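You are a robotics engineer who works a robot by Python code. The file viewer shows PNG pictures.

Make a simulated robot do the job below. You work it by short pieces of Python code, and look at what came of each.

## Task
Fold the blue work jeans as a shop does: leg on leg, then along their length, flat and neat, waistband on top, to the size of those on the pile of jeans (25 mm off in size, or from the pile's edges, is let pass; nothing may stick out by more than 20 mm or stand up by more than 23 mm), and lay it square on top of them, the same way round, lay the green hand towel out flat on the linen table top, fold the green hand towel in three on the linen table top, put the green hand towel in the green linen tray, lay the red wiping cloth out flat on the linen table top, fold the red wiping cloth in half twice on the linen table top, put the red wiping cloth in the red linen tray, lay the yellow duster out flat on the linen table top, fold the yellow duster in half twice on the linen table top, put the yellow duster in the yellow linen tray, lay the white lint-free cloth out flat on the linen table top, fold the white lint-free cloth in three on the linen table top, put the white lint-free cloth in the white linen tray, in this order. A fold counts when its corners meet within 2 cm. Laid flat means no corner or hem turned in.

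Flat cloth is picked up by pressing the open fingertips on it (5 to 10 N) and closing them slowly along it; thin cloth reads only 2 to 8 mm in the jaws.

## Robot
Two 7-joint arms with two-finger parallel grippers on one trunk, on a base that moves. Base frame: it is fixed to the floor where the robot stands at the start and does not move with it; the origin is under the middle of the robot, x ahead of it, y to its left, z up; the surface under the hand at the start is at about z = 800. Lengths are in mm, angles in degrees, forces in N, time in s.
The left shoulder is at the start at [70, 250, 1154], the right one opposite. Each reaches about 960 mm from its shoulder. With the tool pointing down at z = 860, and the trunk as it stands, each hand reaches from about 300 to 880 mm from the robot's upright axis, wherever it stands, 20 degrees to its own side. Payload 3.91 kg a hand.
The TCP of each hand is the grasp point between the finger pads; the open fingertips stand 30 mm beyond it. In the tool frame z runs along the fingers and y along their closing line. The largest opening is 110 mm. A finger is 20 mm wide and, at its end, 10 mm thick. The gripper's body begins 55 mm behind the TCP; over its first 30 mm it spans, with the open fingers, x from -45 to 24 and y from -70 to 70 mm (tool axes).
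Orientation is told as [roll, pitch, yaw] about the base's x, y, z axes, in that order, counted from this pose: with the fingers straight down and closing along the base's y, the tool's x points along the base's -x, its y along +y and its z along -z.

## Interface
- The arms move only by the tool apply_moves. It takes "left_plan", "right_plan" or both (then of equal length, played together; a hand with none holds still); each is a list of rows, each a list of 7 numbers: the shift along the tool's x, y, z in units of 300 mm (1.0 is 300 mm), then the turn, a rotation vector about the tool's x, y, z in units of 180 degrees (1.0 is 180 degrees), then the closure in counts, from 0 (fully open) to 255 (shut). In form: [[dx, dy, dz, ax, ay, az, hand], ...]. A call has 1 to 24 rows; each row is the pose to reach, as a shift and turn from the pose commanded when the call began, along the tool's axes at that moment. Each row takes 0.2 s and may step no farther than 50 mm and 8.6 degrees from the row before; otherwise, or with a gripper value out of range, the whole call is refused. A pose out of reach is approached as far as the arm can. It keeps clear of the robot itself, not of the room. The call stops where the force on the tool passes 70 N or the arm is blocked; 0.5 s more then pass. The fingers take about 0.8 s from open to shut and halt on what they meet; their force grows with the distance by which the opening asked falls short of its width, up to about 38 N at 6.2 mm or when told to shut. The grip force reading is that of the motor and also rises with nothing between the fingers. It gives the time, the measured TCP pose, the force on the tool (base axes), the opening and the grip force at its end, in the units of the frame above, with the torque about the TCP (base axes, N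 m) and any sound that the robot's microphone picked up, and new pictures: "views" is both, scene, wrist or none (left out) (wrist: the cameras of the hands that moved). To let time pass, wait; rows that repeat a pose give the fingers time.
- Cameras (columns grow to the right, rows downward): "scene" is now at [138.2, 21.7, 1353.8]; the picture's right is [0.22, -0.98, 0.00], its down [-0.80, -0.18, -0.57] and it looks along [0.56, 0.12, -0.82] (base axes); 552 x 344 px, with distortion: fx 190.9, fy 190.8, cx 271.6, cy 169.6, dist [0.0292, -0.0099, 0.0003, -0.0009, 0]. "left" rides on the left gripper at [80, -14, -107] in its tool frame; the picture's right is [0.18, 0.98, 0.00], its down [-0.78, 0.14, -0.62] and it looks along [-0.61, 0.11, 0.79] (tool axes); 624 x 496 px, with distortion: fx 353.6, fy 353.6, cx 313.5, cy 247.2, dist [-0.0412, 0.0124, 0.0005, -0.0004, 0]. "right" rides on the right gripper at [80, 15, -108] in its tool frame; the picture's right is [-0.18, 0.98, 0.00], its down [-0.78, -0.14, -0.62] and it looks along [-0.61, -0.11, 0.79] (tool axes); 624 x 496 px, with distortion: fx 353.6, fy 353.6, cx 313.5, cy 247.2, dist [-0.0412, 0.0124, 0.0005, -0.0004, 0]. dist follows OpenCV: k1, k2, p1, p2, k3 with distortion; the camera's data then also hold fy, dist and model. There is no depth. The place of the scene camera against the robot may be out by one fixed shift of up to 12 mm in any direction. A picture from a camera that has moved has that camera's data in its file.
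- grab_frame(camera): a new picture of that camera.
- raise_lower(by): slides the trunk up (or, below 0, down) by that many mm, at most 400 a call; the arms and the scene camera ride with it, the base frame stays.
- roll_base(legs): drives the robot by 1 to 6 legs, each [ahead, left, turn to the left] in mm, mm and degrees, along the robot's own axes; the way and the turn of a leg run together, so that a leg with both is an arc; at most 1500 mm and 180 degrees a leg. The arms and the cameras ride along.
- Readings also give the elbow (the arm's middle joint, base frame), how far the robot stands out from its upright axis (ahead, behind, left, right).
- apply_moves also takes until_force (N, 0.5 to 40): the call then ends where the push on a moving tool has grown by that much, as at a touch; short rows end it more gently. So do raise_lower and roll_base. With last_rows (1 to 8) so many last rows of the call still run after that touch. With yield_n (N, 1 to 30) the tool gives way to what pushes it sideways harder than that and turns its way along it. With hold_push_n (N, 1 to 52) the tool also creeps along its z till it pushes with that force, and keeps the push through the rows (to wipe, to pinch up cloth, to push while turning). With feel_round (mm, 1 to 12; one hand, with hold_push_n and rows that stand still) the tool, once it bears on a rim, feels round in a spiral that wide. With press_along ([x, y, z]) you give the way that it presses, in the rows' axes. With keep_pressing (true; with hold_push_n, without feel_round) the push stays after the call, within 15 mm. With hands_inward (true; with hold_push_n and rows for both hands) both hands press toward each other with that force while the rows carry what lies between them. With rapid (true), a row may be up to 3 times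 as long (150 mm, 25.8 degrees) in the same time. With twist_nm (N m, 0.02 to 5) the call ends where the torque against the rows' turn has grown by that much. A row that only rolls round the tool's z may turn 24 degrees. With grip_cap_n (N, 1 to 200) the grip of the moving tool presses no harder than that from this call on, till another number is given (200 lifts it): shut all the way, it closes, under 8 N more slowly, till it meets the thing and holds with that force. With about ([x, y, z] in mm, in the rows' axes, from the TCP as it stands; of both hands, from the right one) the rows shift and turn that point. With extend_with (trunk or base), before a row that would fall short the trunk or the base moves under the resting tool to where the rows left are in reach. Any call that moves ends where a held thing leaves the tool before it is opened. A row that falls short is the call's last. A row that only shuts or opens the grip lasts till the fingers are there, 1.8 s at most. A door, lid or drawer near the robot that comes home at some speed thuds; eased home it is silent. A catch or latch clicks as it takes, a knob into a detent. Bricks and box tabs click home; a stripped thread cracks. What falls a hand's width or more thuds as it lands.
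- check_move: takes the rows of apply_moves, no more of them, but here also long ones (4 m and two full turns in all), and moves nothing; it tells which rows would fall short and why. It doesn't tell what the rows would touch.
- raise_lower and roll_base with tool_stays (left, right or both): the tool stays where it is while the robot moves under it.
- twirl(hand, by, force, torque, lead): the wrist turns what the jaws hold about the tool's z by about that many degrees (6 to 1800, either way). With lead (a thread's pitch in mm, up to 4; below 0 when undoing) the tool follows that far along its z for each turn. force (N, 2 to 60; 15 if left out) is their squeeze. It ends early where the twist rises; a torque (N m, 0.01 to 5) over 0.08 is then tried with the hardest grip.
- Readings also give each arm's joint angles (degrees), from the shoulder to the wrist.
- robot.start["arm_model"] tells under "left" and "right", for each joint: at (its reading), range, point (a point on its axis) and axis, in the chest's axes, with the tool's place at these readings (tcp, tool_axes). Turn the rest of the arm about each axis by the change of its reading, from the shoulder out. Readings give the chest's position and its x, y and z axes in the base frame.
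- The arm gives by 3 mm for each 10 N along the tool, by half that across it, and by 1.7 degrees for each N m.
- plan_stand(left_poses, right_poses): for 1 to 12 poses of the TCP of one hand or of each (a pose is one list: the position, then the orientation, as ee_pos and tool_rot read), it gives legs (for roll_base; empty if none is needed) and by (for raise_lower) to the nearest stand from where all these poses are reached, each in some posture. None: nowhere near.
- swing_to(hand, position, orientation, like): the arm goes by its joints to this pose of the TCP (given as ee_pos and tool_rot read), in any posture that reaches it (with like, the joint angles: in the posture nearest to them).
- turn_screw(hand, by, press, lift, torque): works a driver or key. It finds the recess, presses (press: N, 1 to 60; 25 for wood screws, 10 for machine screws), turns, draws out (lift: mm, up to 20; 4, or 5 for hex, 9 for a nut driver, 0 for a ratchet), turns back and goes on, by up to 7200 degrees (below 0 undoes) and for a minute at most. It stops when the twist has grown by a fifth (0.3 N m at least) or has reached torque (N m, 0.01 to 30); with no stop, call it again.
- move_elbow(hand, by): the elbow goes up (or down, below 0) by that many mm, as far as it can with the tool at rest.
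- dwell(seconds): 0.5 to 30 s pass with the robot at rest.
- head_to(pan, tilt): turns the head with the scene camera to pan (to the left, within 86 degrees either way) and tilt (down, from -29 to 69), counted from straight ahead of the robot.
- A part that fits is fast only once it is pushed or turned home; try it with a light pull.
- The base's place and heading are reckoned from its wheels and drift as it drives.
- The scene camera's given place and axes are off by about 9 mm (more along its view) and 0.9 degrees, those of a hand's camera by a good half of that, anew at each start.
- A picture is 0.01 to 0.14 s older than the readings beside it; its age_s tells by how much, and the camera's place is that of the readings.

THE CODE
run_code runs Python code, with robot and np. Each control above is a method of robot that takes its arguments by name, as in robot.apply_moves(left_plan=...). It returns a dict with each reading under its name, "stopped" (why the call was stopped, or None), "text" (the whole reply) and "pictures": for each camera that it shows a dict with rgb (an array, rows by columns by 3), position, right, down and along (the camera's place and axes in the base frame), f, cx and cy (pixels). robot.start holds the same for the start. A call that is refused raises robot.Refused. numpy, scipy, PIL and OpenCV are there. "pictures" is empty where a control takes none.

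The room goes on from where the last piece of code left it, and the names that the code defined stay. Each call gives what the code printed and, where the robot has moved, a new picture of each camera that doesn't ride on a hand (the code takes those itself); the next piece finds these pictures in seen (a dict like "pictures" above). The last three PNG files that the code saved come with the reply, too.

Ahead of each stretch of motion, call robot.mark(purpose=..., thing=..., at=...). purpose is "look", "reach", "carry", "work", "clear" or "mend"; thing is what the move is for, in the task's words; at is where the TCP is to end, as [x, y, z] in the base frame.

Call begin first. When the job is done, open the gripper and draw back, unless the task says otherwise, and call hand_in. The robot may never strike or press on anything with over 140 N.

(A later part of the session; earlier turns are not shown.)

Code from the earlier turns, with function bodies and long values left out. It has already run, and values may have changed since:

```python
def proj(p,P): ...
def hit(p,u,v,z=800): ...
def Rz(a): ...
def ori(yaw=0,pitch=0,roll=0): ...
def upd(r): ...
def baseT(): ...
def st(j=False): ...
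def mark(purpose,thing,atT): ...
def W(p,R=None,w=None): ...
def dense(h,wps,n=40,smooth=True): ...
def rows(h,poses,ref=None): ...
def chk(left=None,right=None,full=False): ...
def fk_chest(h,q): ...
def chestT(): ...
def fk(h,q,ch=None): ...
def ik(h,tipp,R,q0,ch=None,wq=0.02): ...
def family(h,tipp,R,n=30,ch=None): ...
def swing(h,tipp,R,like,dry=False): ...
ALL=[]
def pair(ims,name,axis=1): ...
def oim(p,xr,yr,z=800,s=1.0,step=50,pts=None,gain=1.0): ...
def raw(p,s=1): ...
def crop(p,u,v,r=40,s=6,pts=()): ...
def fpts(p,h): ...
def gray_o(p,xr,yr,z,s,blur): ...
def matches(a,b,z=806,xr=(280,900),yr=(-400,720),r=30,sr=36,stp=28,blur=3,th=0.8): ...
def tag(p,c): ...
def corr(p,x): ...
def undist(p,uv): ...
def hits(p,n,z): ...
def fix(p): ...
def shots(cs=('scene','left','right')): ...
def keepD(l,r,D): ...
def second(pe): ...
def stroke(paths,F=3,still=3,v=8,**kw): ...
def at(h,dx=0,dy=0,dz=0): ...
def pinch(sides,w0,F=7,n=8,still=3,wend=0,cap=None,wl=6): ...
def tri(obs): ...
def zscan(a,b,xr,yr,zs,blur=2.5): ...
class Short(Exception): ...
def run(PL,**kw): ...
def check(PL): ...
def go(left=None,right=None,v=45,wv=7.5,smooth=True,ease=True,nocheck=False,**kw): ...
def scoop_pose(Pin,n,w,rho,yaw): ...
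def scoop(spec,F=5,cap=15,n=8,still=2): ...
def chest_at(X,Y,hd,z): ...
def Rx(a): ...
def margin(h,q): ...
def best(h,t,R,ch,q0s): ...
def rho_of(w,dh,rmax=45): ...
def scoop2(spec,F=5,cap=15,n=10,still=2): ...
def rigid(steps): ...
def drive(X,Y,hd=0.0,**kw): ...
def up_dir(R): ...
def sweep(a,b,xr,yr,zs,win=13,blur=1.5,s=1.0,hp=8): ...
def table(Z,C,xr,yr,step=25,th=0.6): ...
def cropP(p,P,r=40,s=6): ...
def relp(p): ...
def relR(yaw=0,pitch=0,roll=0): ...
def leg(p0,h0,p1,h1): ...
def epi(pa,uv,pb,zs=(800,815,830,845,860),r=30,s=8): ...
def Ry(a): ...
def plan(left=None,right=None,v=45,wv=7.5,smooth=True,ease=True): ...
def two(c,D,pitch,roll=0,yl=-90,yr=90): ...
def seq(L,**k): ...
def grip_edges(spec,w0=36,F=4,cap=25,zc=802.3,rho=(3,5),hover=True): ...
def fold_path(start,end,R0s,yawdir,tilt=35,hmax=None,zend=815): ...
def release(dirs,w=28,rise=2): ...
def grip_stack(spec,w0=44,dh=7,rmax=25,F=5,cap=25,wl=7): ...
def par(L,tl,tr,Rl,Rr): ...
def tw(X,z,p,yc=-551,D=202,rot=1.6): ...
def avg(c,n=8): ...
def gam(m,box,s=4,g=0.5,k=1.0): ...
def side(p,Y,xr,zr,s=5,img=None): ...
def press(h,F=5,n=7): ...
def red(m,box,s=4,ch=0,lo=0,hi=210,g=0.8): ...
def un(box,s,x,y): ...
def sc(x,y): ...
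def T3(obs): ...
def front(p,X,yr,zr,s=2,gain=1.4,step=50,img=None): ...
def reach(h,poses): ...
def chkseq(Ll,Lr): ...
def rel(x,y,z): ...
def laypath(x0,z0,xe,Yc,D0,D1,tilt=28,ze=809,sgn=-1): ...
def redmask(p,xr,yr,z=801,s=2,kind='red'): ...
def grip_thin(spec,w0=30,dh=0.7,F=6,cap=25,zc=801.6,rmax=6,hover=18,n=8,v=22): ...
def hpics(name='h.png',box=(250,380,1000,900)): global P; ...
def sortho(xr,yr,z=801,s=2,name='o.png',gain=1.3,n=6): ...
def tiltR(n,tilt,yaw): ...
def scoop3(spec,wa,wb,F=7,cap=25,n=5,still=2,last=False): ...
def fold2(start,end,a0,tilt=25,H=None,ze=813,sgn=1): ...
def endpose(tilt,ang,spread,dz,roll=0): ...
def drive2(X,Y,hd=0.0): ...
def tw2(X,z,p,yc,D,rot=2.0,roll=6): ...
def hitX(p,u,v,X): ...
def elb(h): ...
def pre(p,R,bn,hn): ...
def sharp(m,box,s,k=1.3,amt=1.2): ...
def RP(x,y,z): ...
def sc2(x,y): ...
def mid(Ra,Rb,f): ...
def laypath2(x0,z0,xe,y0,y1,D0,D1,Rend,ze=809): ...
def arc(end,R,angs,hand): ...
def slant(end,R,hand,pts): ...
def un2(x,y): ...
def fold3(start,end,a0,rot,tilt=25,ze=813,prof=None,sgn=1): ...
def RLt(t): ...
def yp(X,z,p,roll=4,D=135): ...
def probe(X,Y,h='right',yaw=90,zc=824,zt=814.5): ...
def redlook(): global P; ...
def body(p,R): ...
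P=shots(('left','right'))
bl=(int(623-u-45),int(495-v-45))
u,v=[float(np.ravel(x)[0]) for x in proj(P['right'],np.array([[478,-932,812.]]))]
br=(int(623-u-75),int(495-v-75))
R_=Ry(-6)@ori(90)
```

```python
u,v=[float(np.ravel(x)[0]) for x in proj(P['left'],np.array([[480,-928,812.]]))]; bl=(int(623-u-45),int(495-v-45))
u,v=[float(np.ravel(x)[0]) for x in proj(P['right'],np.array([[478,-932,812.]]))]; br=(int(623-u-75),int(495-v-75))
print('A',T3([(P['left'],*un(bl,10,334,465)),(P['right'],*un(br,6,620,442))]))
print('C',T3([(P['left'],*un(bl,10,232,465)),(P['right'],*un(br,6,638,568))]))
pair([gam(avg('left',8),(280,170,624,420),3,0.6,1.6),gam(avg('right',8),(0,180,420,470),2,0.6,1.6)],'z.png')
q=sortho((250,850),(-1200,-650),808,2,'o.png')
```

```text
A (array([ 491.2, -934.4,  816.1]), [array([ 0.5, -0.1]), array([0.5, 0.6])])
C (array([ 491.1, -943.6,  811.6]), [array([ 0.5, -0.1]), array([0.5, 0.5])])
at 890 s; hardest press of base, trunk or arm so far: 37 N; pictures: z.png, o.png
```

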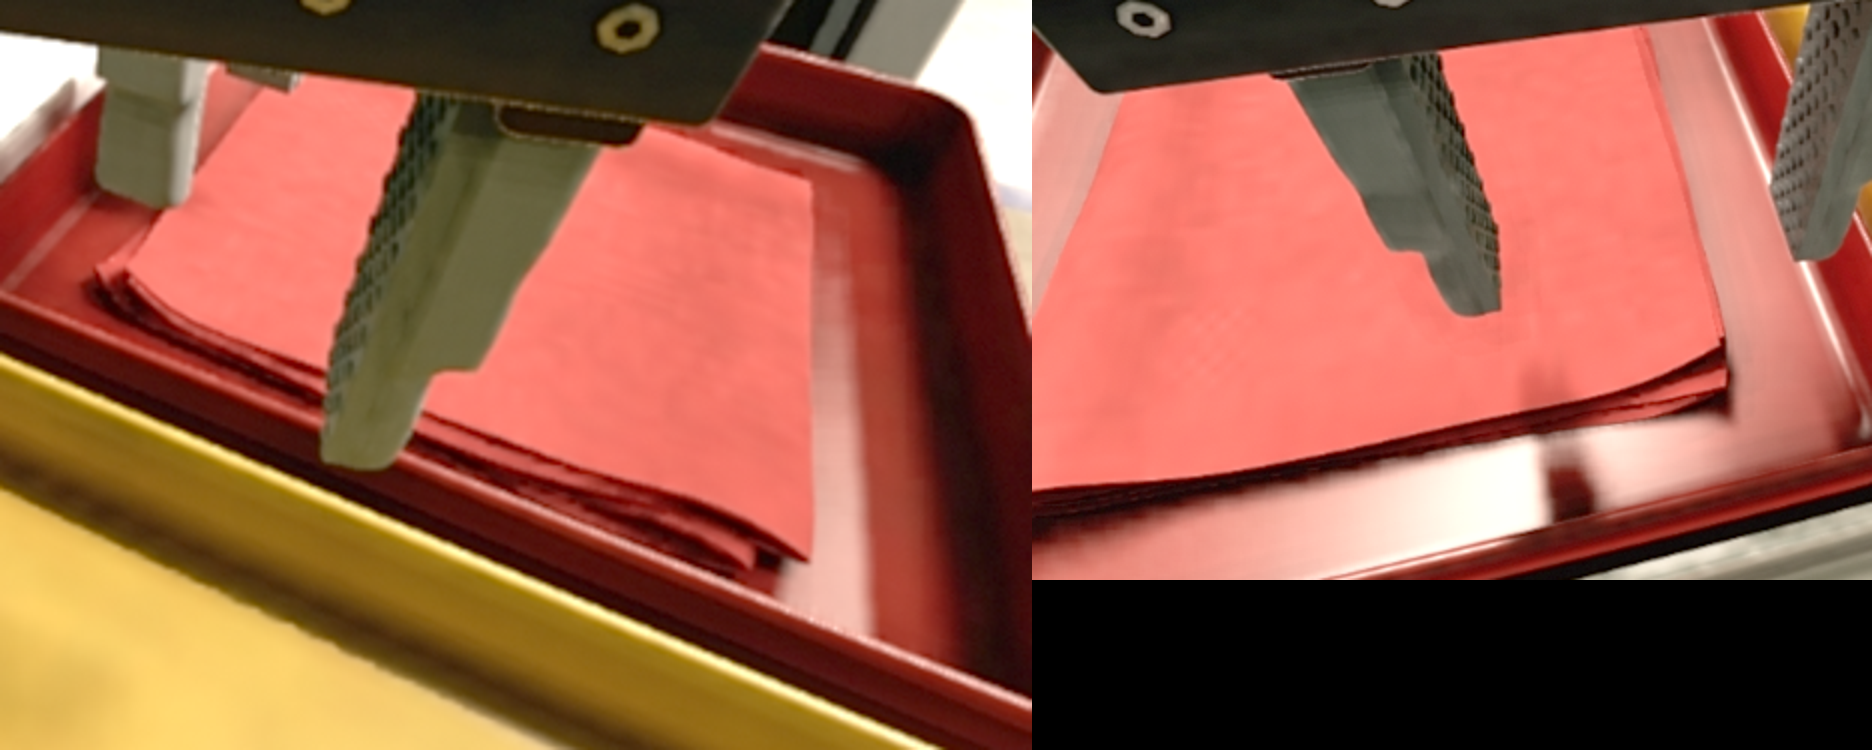

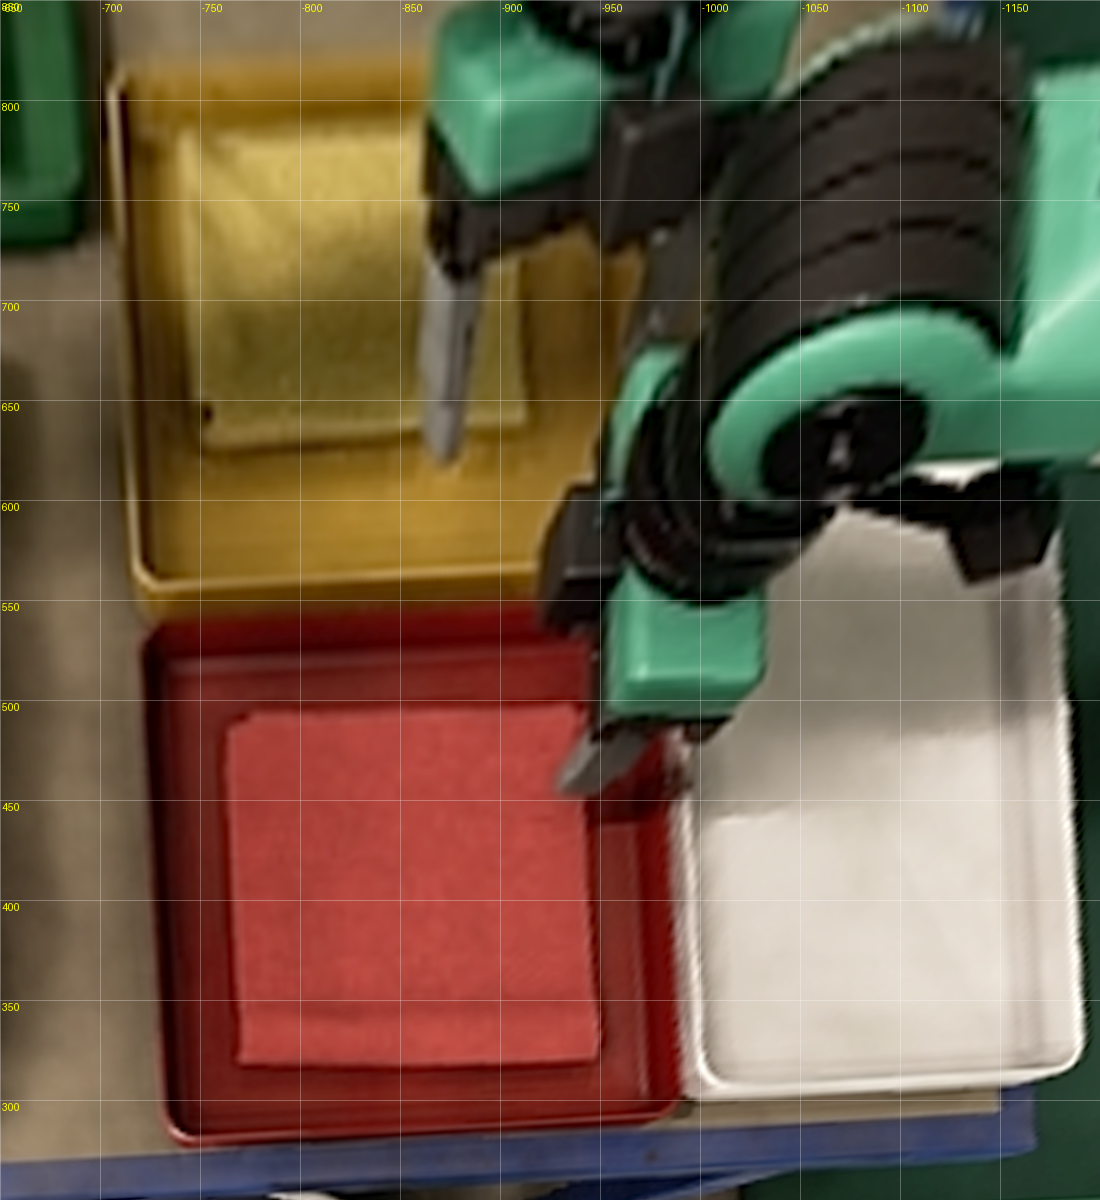

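```python
ims=[oim(fix(ALL[i]),(180,620),(1050,1480),803,2,gain=0.95) for i in (338,342)]
pair(ims,'o.png')
raw(ALL[338],2).save('s.png')
print([(i,p['cam'],np.round(p['base'][0])) for i,p in enumerate(ALL) if 330<=i<=350])
```

```text
[(330, 'left', array([ -38., -837.])), (331, 'right', array([ -38., -837.])), (332, 'scene', array([ -38., -837.])), (333, 'scene', array([ -38., -837.])), (334, 'left', array([ -38., -837.])), (335, 'right', array([ -38., -837.])), (336, 'scene', array([ -38., -837.])), (337, 'scene', array([ -38., -837.])), (338, 'scene', array([ 15., 980.])), (339, 'left', array([ 15., 980.])), (340, 'right', array([ 15., 980.])), (341, 'scene', array([ 15., 980.])), (342, 'scene', array([ 15., 975.])), (343, 'left', array([ 15., 975.])), (344, 'right', array([ 15., 975.])), (345, 'left', array([ 15., 975.])), (346, 'scene', array([  6., 795.])), (347, 'left', array([  6., 795.])), (348, 'right', array([  6., 795.])), (349, 'scene', array([  6., 795.])), (350, 'left', array([  6., 795.]))]
at 890 s; hardest press of base, trunk or arm so far: 37 N; pictures: o.png, s.png
```

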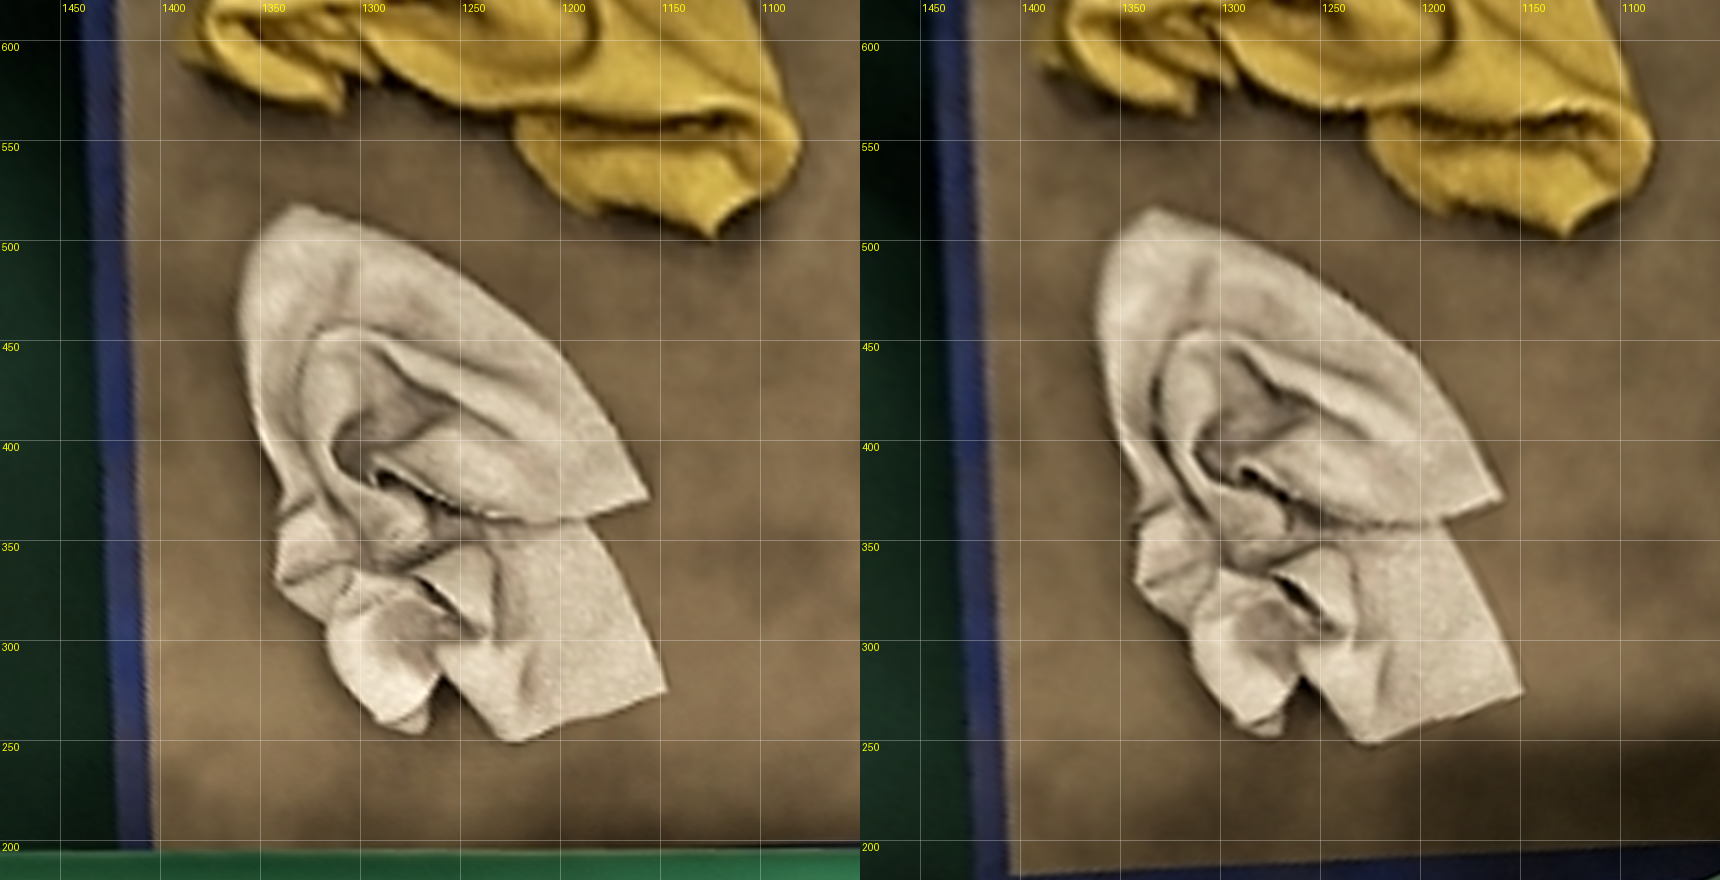

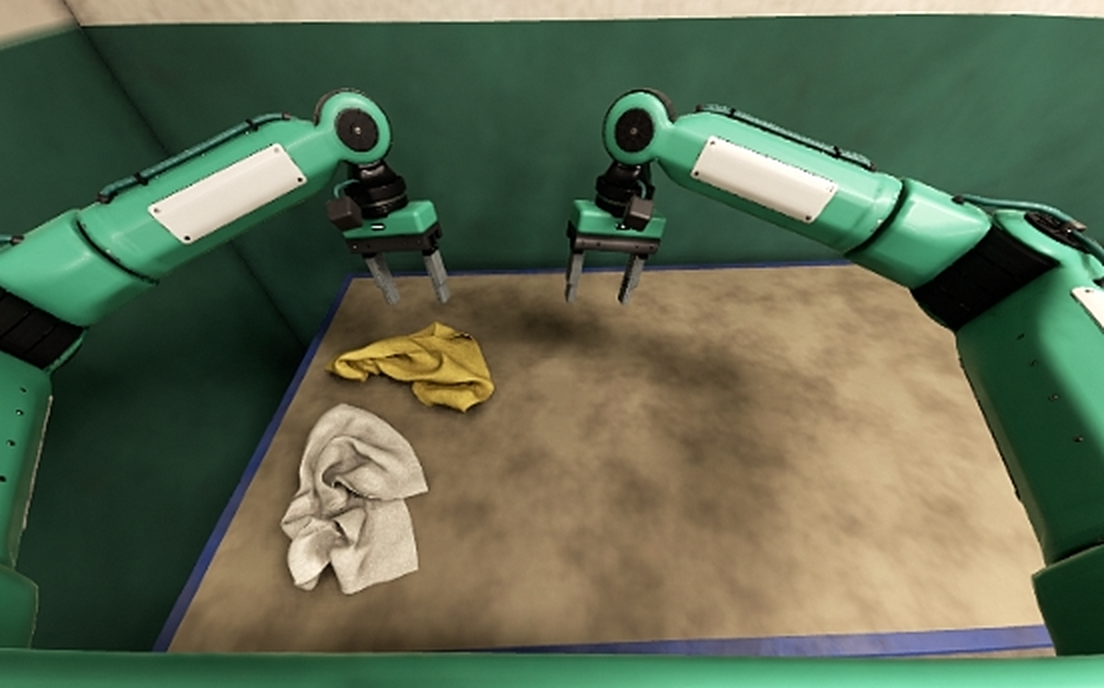

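```python
B=np.array([list(p['base'][0])+[p['base'][3]] for p in ALL]); 
print(np.unique(np.round(B[B[:,0]<-10]/5)*5,axis=0))
b_,h0,c_,h_=baseT(); print(b_,h0,c_,h_)
def relW(x,y,z,yaw,w=None,pitch=0,roll=0):
    b_,h0,c_,h_=baseT()
    return W(np.r_[b_,0]+Rz(h_)@np.array([x,y,z],float),Rz(h_)@ori(yaw,pitch,roll),w)
Lw=[W([585,-850,960],ori(-145,-8,0),70),relW(540,40,1010,-105,55),relW(450,190,1000,-58,48)]
Rw=[W([475,-925,920],ori(95),55),relW(490,-200,985,112,50),relW(540,-230,1000,126,48)]
chk(Lw,Rw)
for i in (339,340,343,344): pass
pair([raw(ALL[i]).rotate(180) for i in (339,343,344)],'h.png')
```

```text
[[ -40. -835.    0.]
 [ -20.   75.    0.]]
[  44.51462694 -767.80044803] 2.5 [  51.25245092 -769.82325002 1160.        ] 2.8514190138049917
16 rows; every row is in reach
at 890 s; hardest press of base, trunk or arm so far: 37 N; pictures: scene, h.png
```

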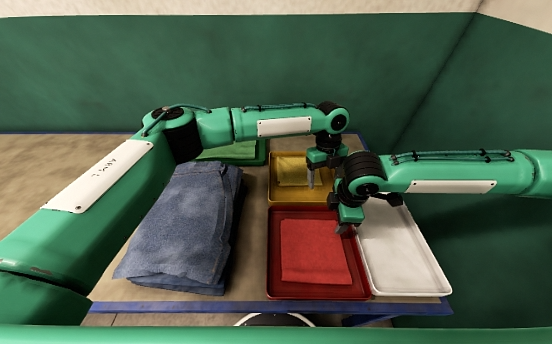

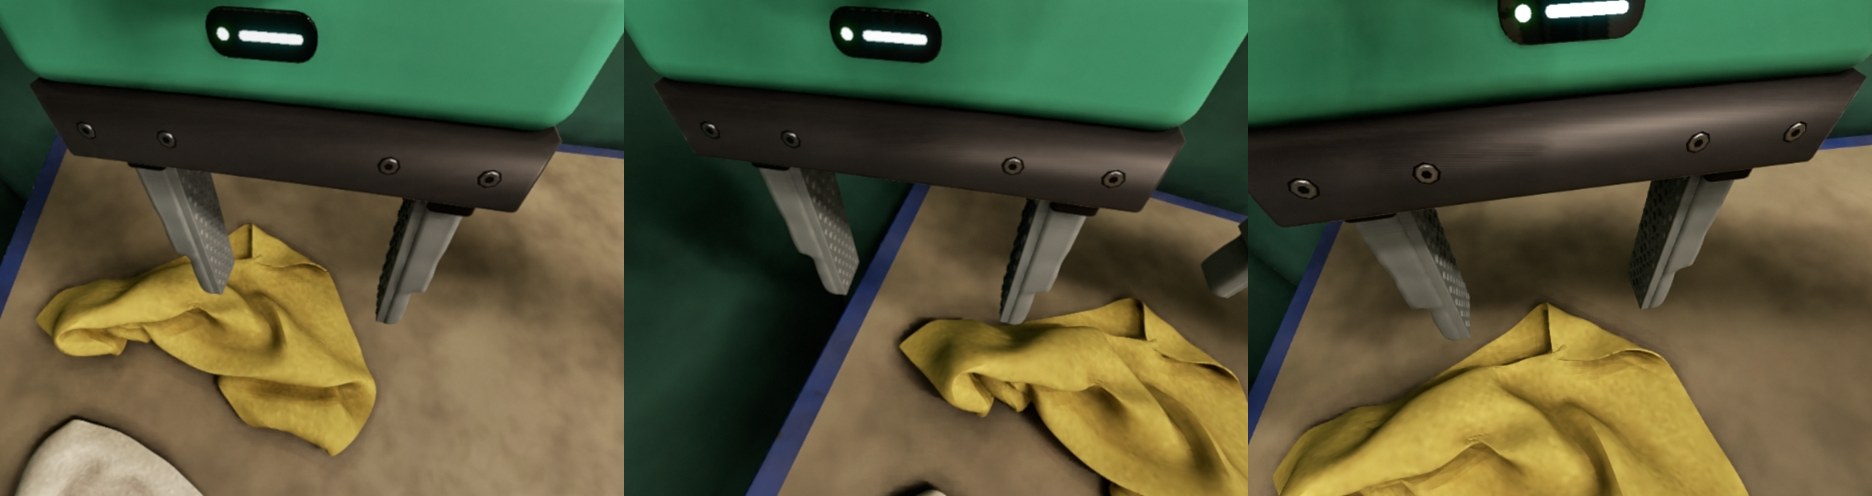

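```python
Rw=[W([475,-922,920],ori(95),55),relW(490,-175,985,112,50),relW(550,-195,1000,126,48)]
mark('clear','red wiping cloth',Rw[-1][0]+[0,0,30])
go(Lw,Rw)
mark('reach','white lint-free cloth',[527,1061,1030])
def legs(pts):
    b_,h0,c_,h=baseT(); out=[]; b_=np.array(b_)
    for X,Y,hd in pts:
        d_=np.array([X-b_[0],Y-b_[1],0.]); w=hd-h
        v=Rz(-(h+w/2))@d_/np.sinc(w/360); out.append([float(v[0]),float(v[1]),float(w)]); b_=np.array([X,Y]); h=hd
    r=upd(robot.roll_base(legs=out))
    if r['stopped']: print('STOP',r['stopped'])
legs([(-25,450,2.8),(-45,925,33)])
print(baseT()); st(True)
q=sortho((150,620),(1020,1480),803,2,'o.png',gain=1.0)
raw(q,2).save('s.png')
```

```text
(array([-40.72043583, 878.51053841]), 33.5, array([ -34.44928139,  882.99636297, 1160.6       ]), np.float64(33.651578539143415))
L tip [ 228.6 1286.4 1000. ] ypr [-24.5  -0.3   0. ] F [0.6 0.3 0.7] w 48.5 gf 0.1 [103  50 -94 127 100 -90  18]
R tip [ 527.2 1022.1 1000.2] ypr [ 1.595e+02 -1.000e-01  3.000e-01] F [ 0.3 -1.1  1.1] w 47.9 gf 0.0 [ 95  45 -88 109  96 -95 -62]
['hardest press of base, trunk or arm so far: 37 N', 'stops so far: 1']
at 903 s; hardest press of base, trunk or arm so far: 37 N; pictures: scene, o.png, s.png
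```

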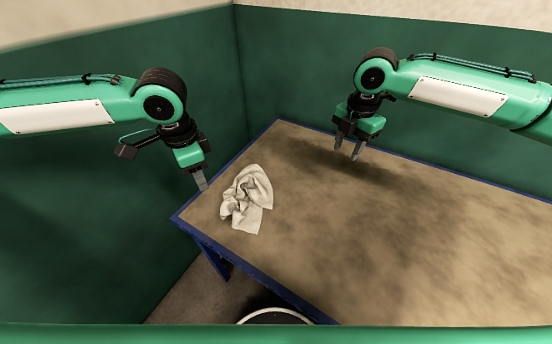

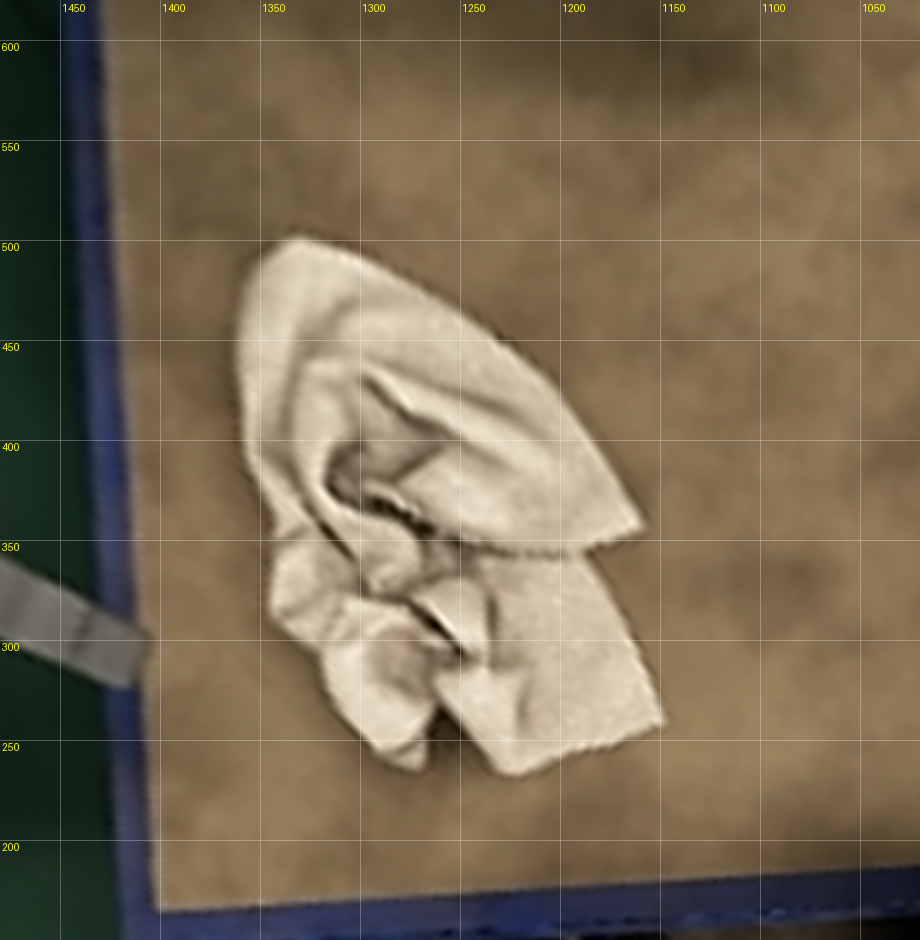

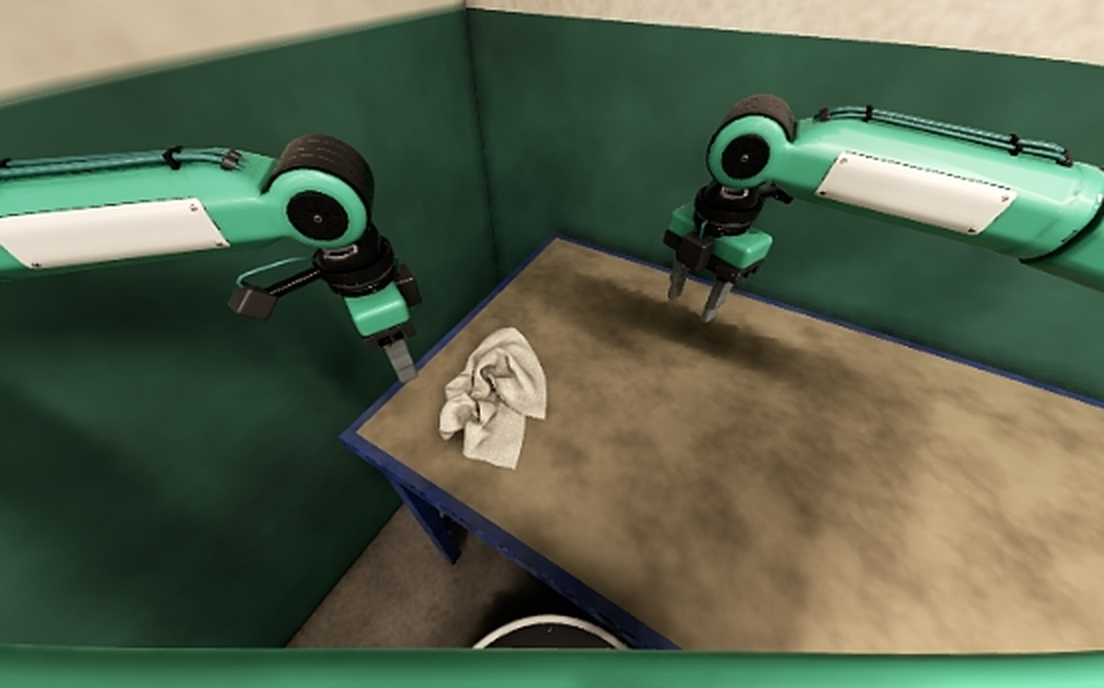

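```python
def uv(a): return np.array([np.cos(np.radians(a)),np.sin(np.radians(a)),0.])
C1=np.array([357,1157,802.]); C2=np.array([259,1148,802.])
n1=uv(252); n2=uv(247)
t1,R1=scoop_pose(C1-33*n1,n1,46,rho_of(46,0.8),162)
t2,R2=scoop_pose(C2-33*n2,n2,46,rho_of(46,0.8),-23)
mark('reach','white lint-free cloth',t1+[0,0,30])
go(left=[W([215,1230,950],R2,46),W(t2+[-65,25,95],R2,46)],right=[W(t1+[60,-50,120],R1,46),W(t1+[0,0,45],R1,46)])
st()
P=shots(); pair([gam(avg('left',6),(100,150,560,496),2,0.9,1.0),gam(avg('right',6),(100,150,560,496),2,0.9,1.0)],'h.png')
pair([oim(P['left'],(200,420),(1090,1330),802,3.5,20),oim(P['right'],(200,420),(1090,1330),802,3.5,20)],'o.png')
```

```text
L tip [ 197.9 1182.5  895.9] ypr [-23.2   0.    0.8] F [ 0.4  0.2 -0.1] w 46.5 gf 0.0 
R tip [ 358.8 1166.9  845.3] ypr [ 1.617e+02  1.000e-01 -6.000e-01] F [-0.1  1.2  0.5] w 46.3 gf 0.0 
["left joints allow a turn about the tool's z of: [210.0, -130.0]", "right joints allow a turn about the tool's z of: [220.0, -130.0]", 'hardest press of base, trunk or arm so far: 37 N', 'stops so far: 1']
at 905 s; hardest press of base, trunk or arm so far: 37 N; pictures: scene, h.png, o.png
```

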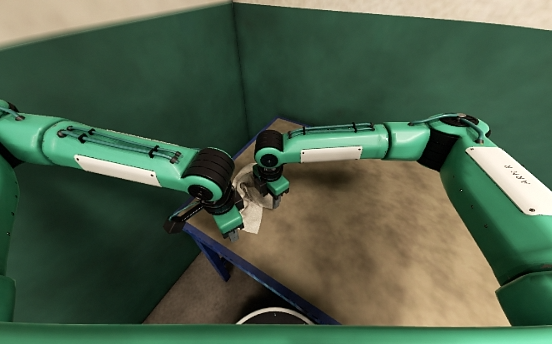

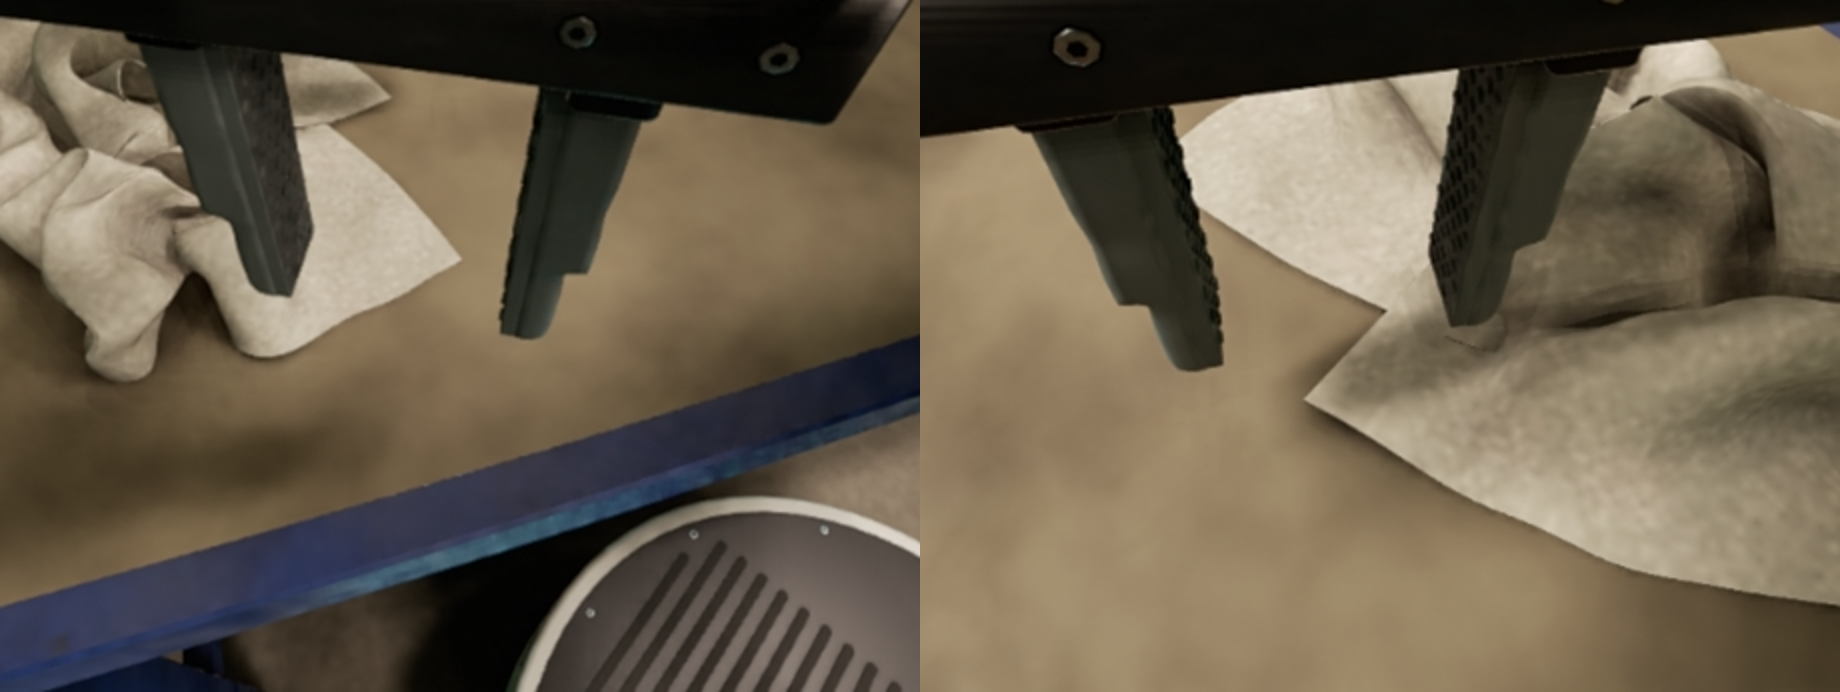

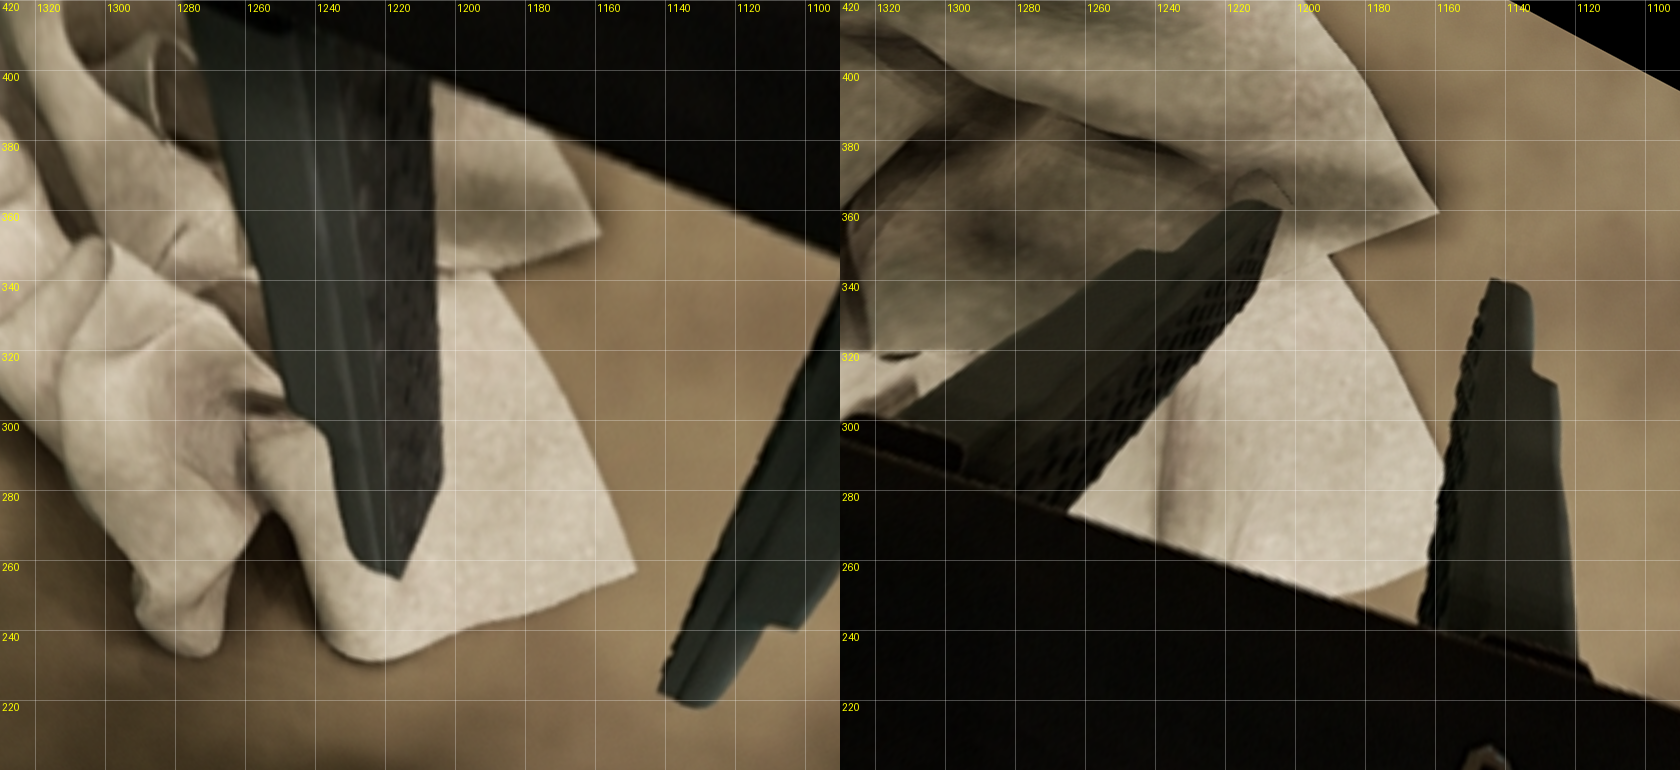

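```python
C1=np.array([358,1159,803.]); n1=uv(251)
t1,R1=scoop_pose(C1-31*n1,n1,44,rho_of(44,0.8),161)
mark('reach','white lint-free cloth',t1+[0,0,30])
go(right=[W(t1+[0,0,12],R1,44),W(t1,R1,44)],v=25,ease=False)
r=scoop3({'right':(n1,0.8,10,161)},44,0,F=6,n=5,still=4,last=True); st()
pair([gam(avg('left',6),(150,130,450,380),3,0.9,1.0),gam(avg('right',6),(250,200,500,450),3,0.7,1.2)],'h.png')
```

```text
L tip [ 198.  1182.2  896.4] ypr [-23.2   0.    0.8] F [-0.1 -0.5  0.7] w 46.5 gf 0.1 
R tip [ 368.1 1186.1  801.8] ypr [161.    0.   -5.1] F [ 0.6 -1.   5.3] w 0.0 gf 15.5 
["right joints allow a turn about the tool's z of: [240.0, -130.0]", 'hardest press of base, trunk or arm so far: 37 N', 'stops so far: 1']
at 909 s; hardest press of base, trunk or arm so far: 37 N; pictures: scene, h.png
```

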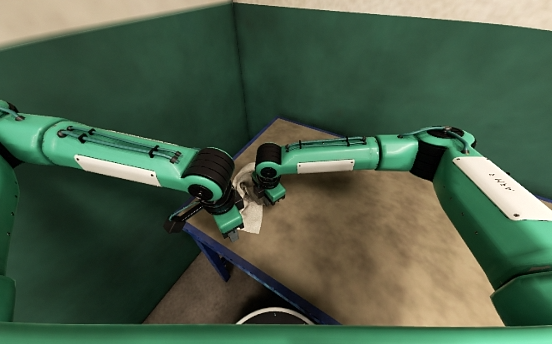

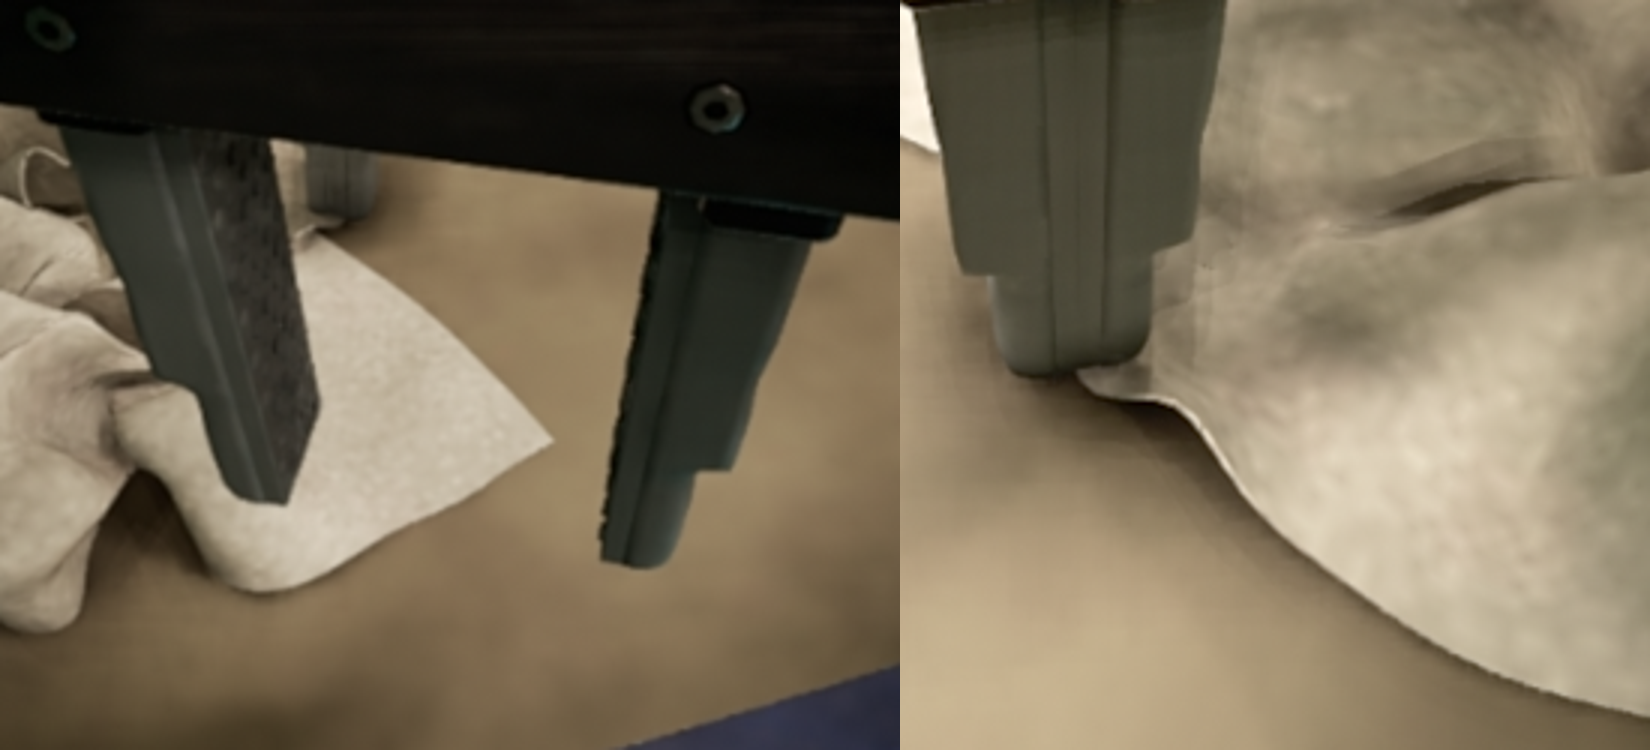

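```python
mark('work','white lint-free cloth',at('right',4,-6,52))
go(right=[W(at('right',4,-6,22))],v=15); st()
pair([gam(avg('left',6),(150,130,450,380),3,0.9,1.0),gam(avg('right',6),(250,200,500,450),3,0.7,1.2)],'h.png')
```

```text
L tip [ 198.  1182.7  896.4] ypr [-23.2   0.    0.8] F [-0.9  0.2  0.8] w 46.5 gf 0.1 
R tip [ 373.4 1179.9  821.1] ypr [161.    0.   -5.1] F [-0.3  0.2 -0.5] w 0.0 gf 15.7 
["right joints allow a turn about the tool's z of: [230.0, -130.0]", 'hardest press of base, trunk or arm so far: 37 N', 'stops so far: 1']
at 910 s; hardest press of base, trunk or arm so far: 37 N; pictures: scene, h.png
```

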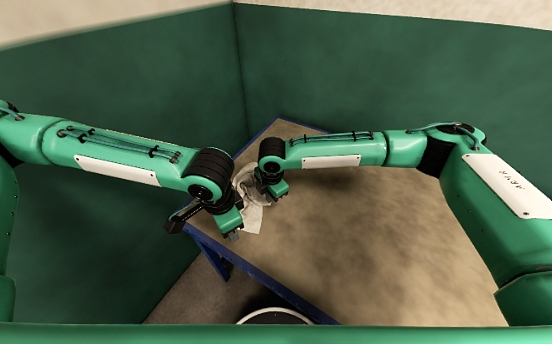

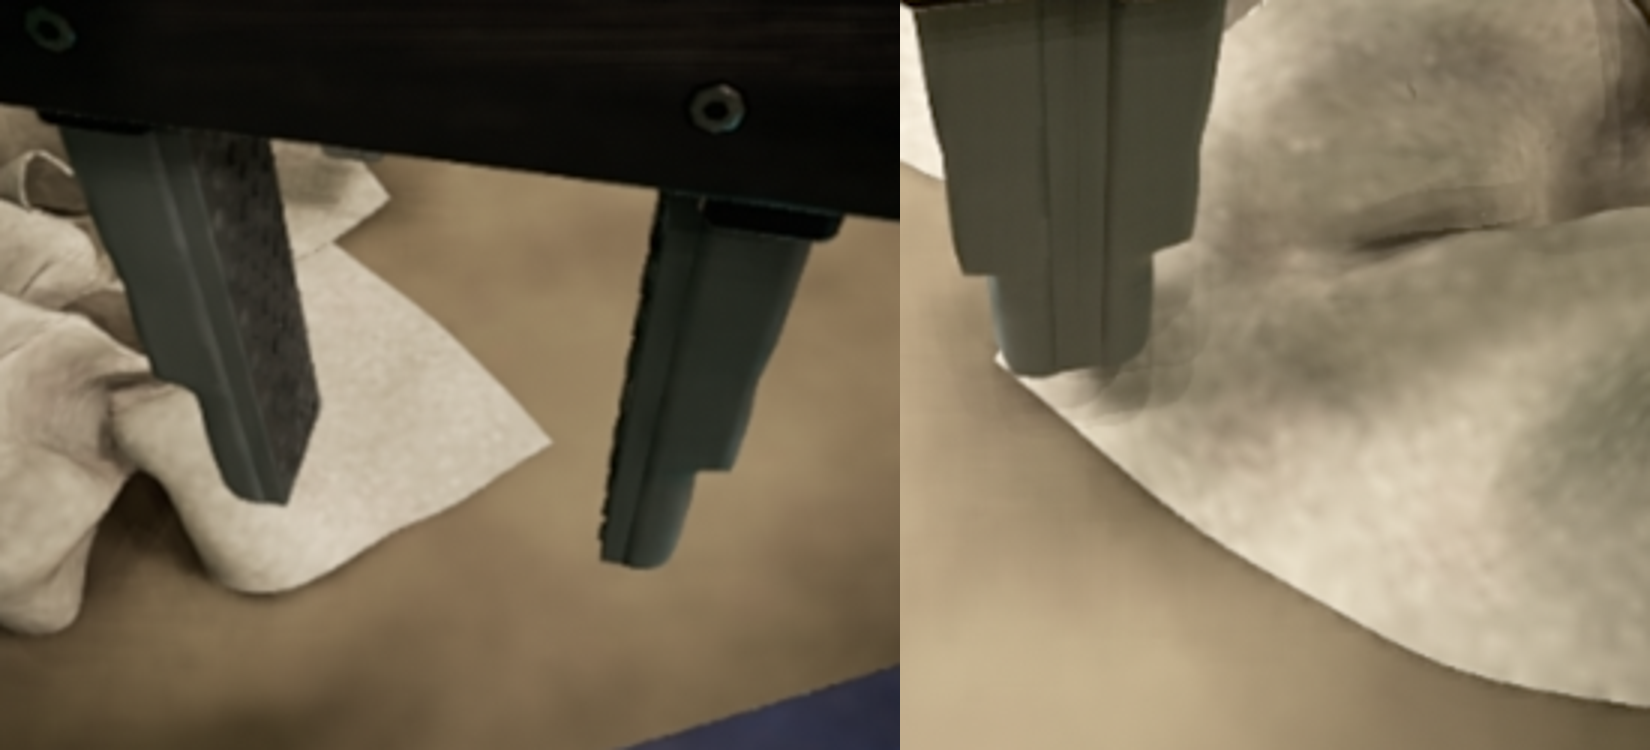

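```python
P=shots(('left','right'))
bl=(150,130); br=(250,200)
print(np.round(hit(P['left'],*un(bl,3,390,197),801.5),1),np.round(hit(P['right'],*un(br,3,94,360),801.5),1),T3([(P['left'],*un(bl,3,390,197)),(P['right'],*un(br,3,94,360))]))
pair([oim(P['left'],(310,420),(1130,1250),801.5,6,20),oim(P['right'],(310,420),(1130,1250),801.5,6,20)],'o.png')
```

```text
[ 361.5 1171.7  801.5] [ 368.  1171.1  801.5] (array([ 366.1, 1171.7,  797.4]), [array([0.4, 0.1]), array([ 0.9, -0.2])])
at 910 s; hardest press of base, trunk or arm so far: 37 N; pictures: o.png
```

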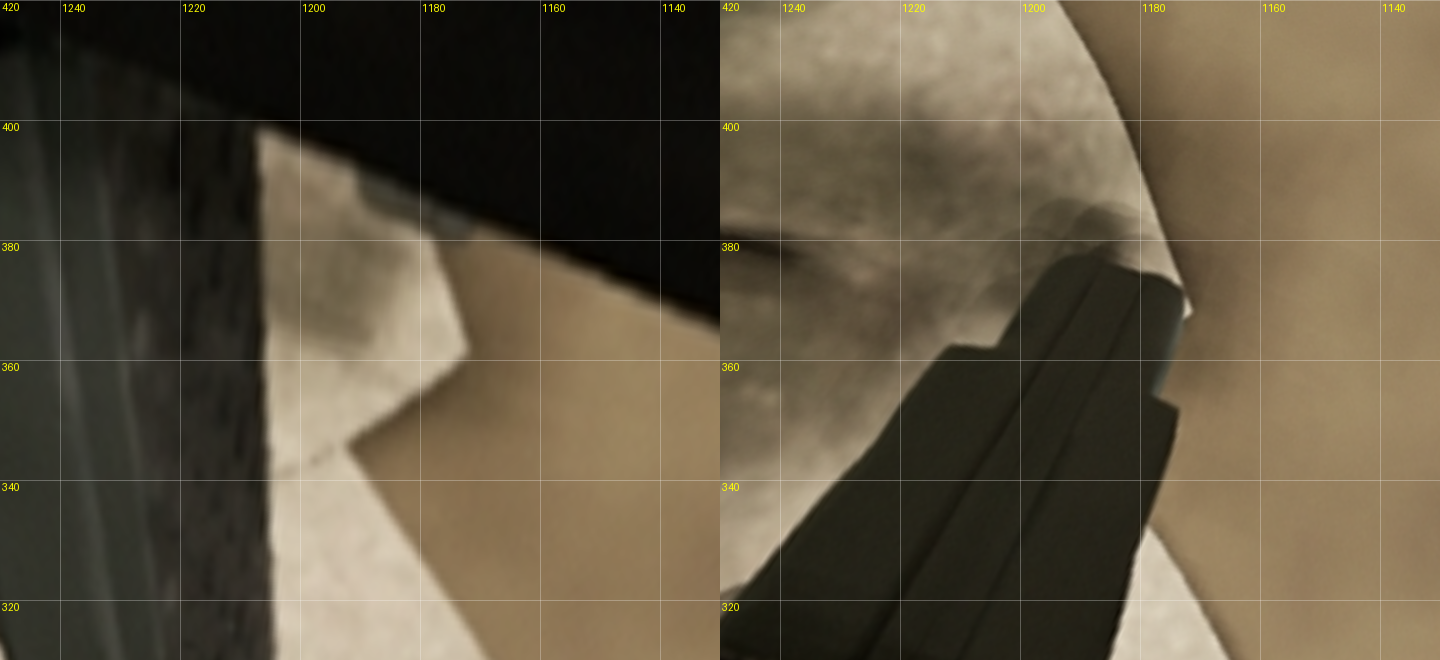

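```python
C1=np.array([366.5,1171,802.5]); n1=uv(253)
t1,R1=scoop_pose(C1-31*n1,n1,44,rho_of(44,0.3),163)
mark('mend','white lint-free cloth',t1+[0,0,30])
go(right=[W(t1+[0,0,14],R1,44),W(t1,R1,44)],v=20,ease=False)
r=scoop3({'right':(n1,0.3,10,163)},44,22,F=7,n=3,still=4,last=False); st()
pair([gam(avg('left',6),(200,130,400,280),4,0.9,1.0),gam(avg('right',6),(230,230,480,430),3,0.7,1.2)],'h.png')
```

```text
L tip [ 198.  1182.5  896.3] ypr [-23.2   0.    0.8] F [ 0.3 -0.2  0.2] w 46.5 gf 0.0 
R tip [ 371.  1190.1  802.8] ypr [163.1   0.2  -1.2] F [-0.8 -0.8  6.7] w 20.1 gf 0.0 
["right joints allow a turn about the tool's z of: [230.0, -120.0]", 'hardest press of base, trunk or arm so far: 37 N', 'stops so far: 1']
at 913 s; hardest press of base, trunk or arm so far: 37 N; pictures: scene, h.png
```

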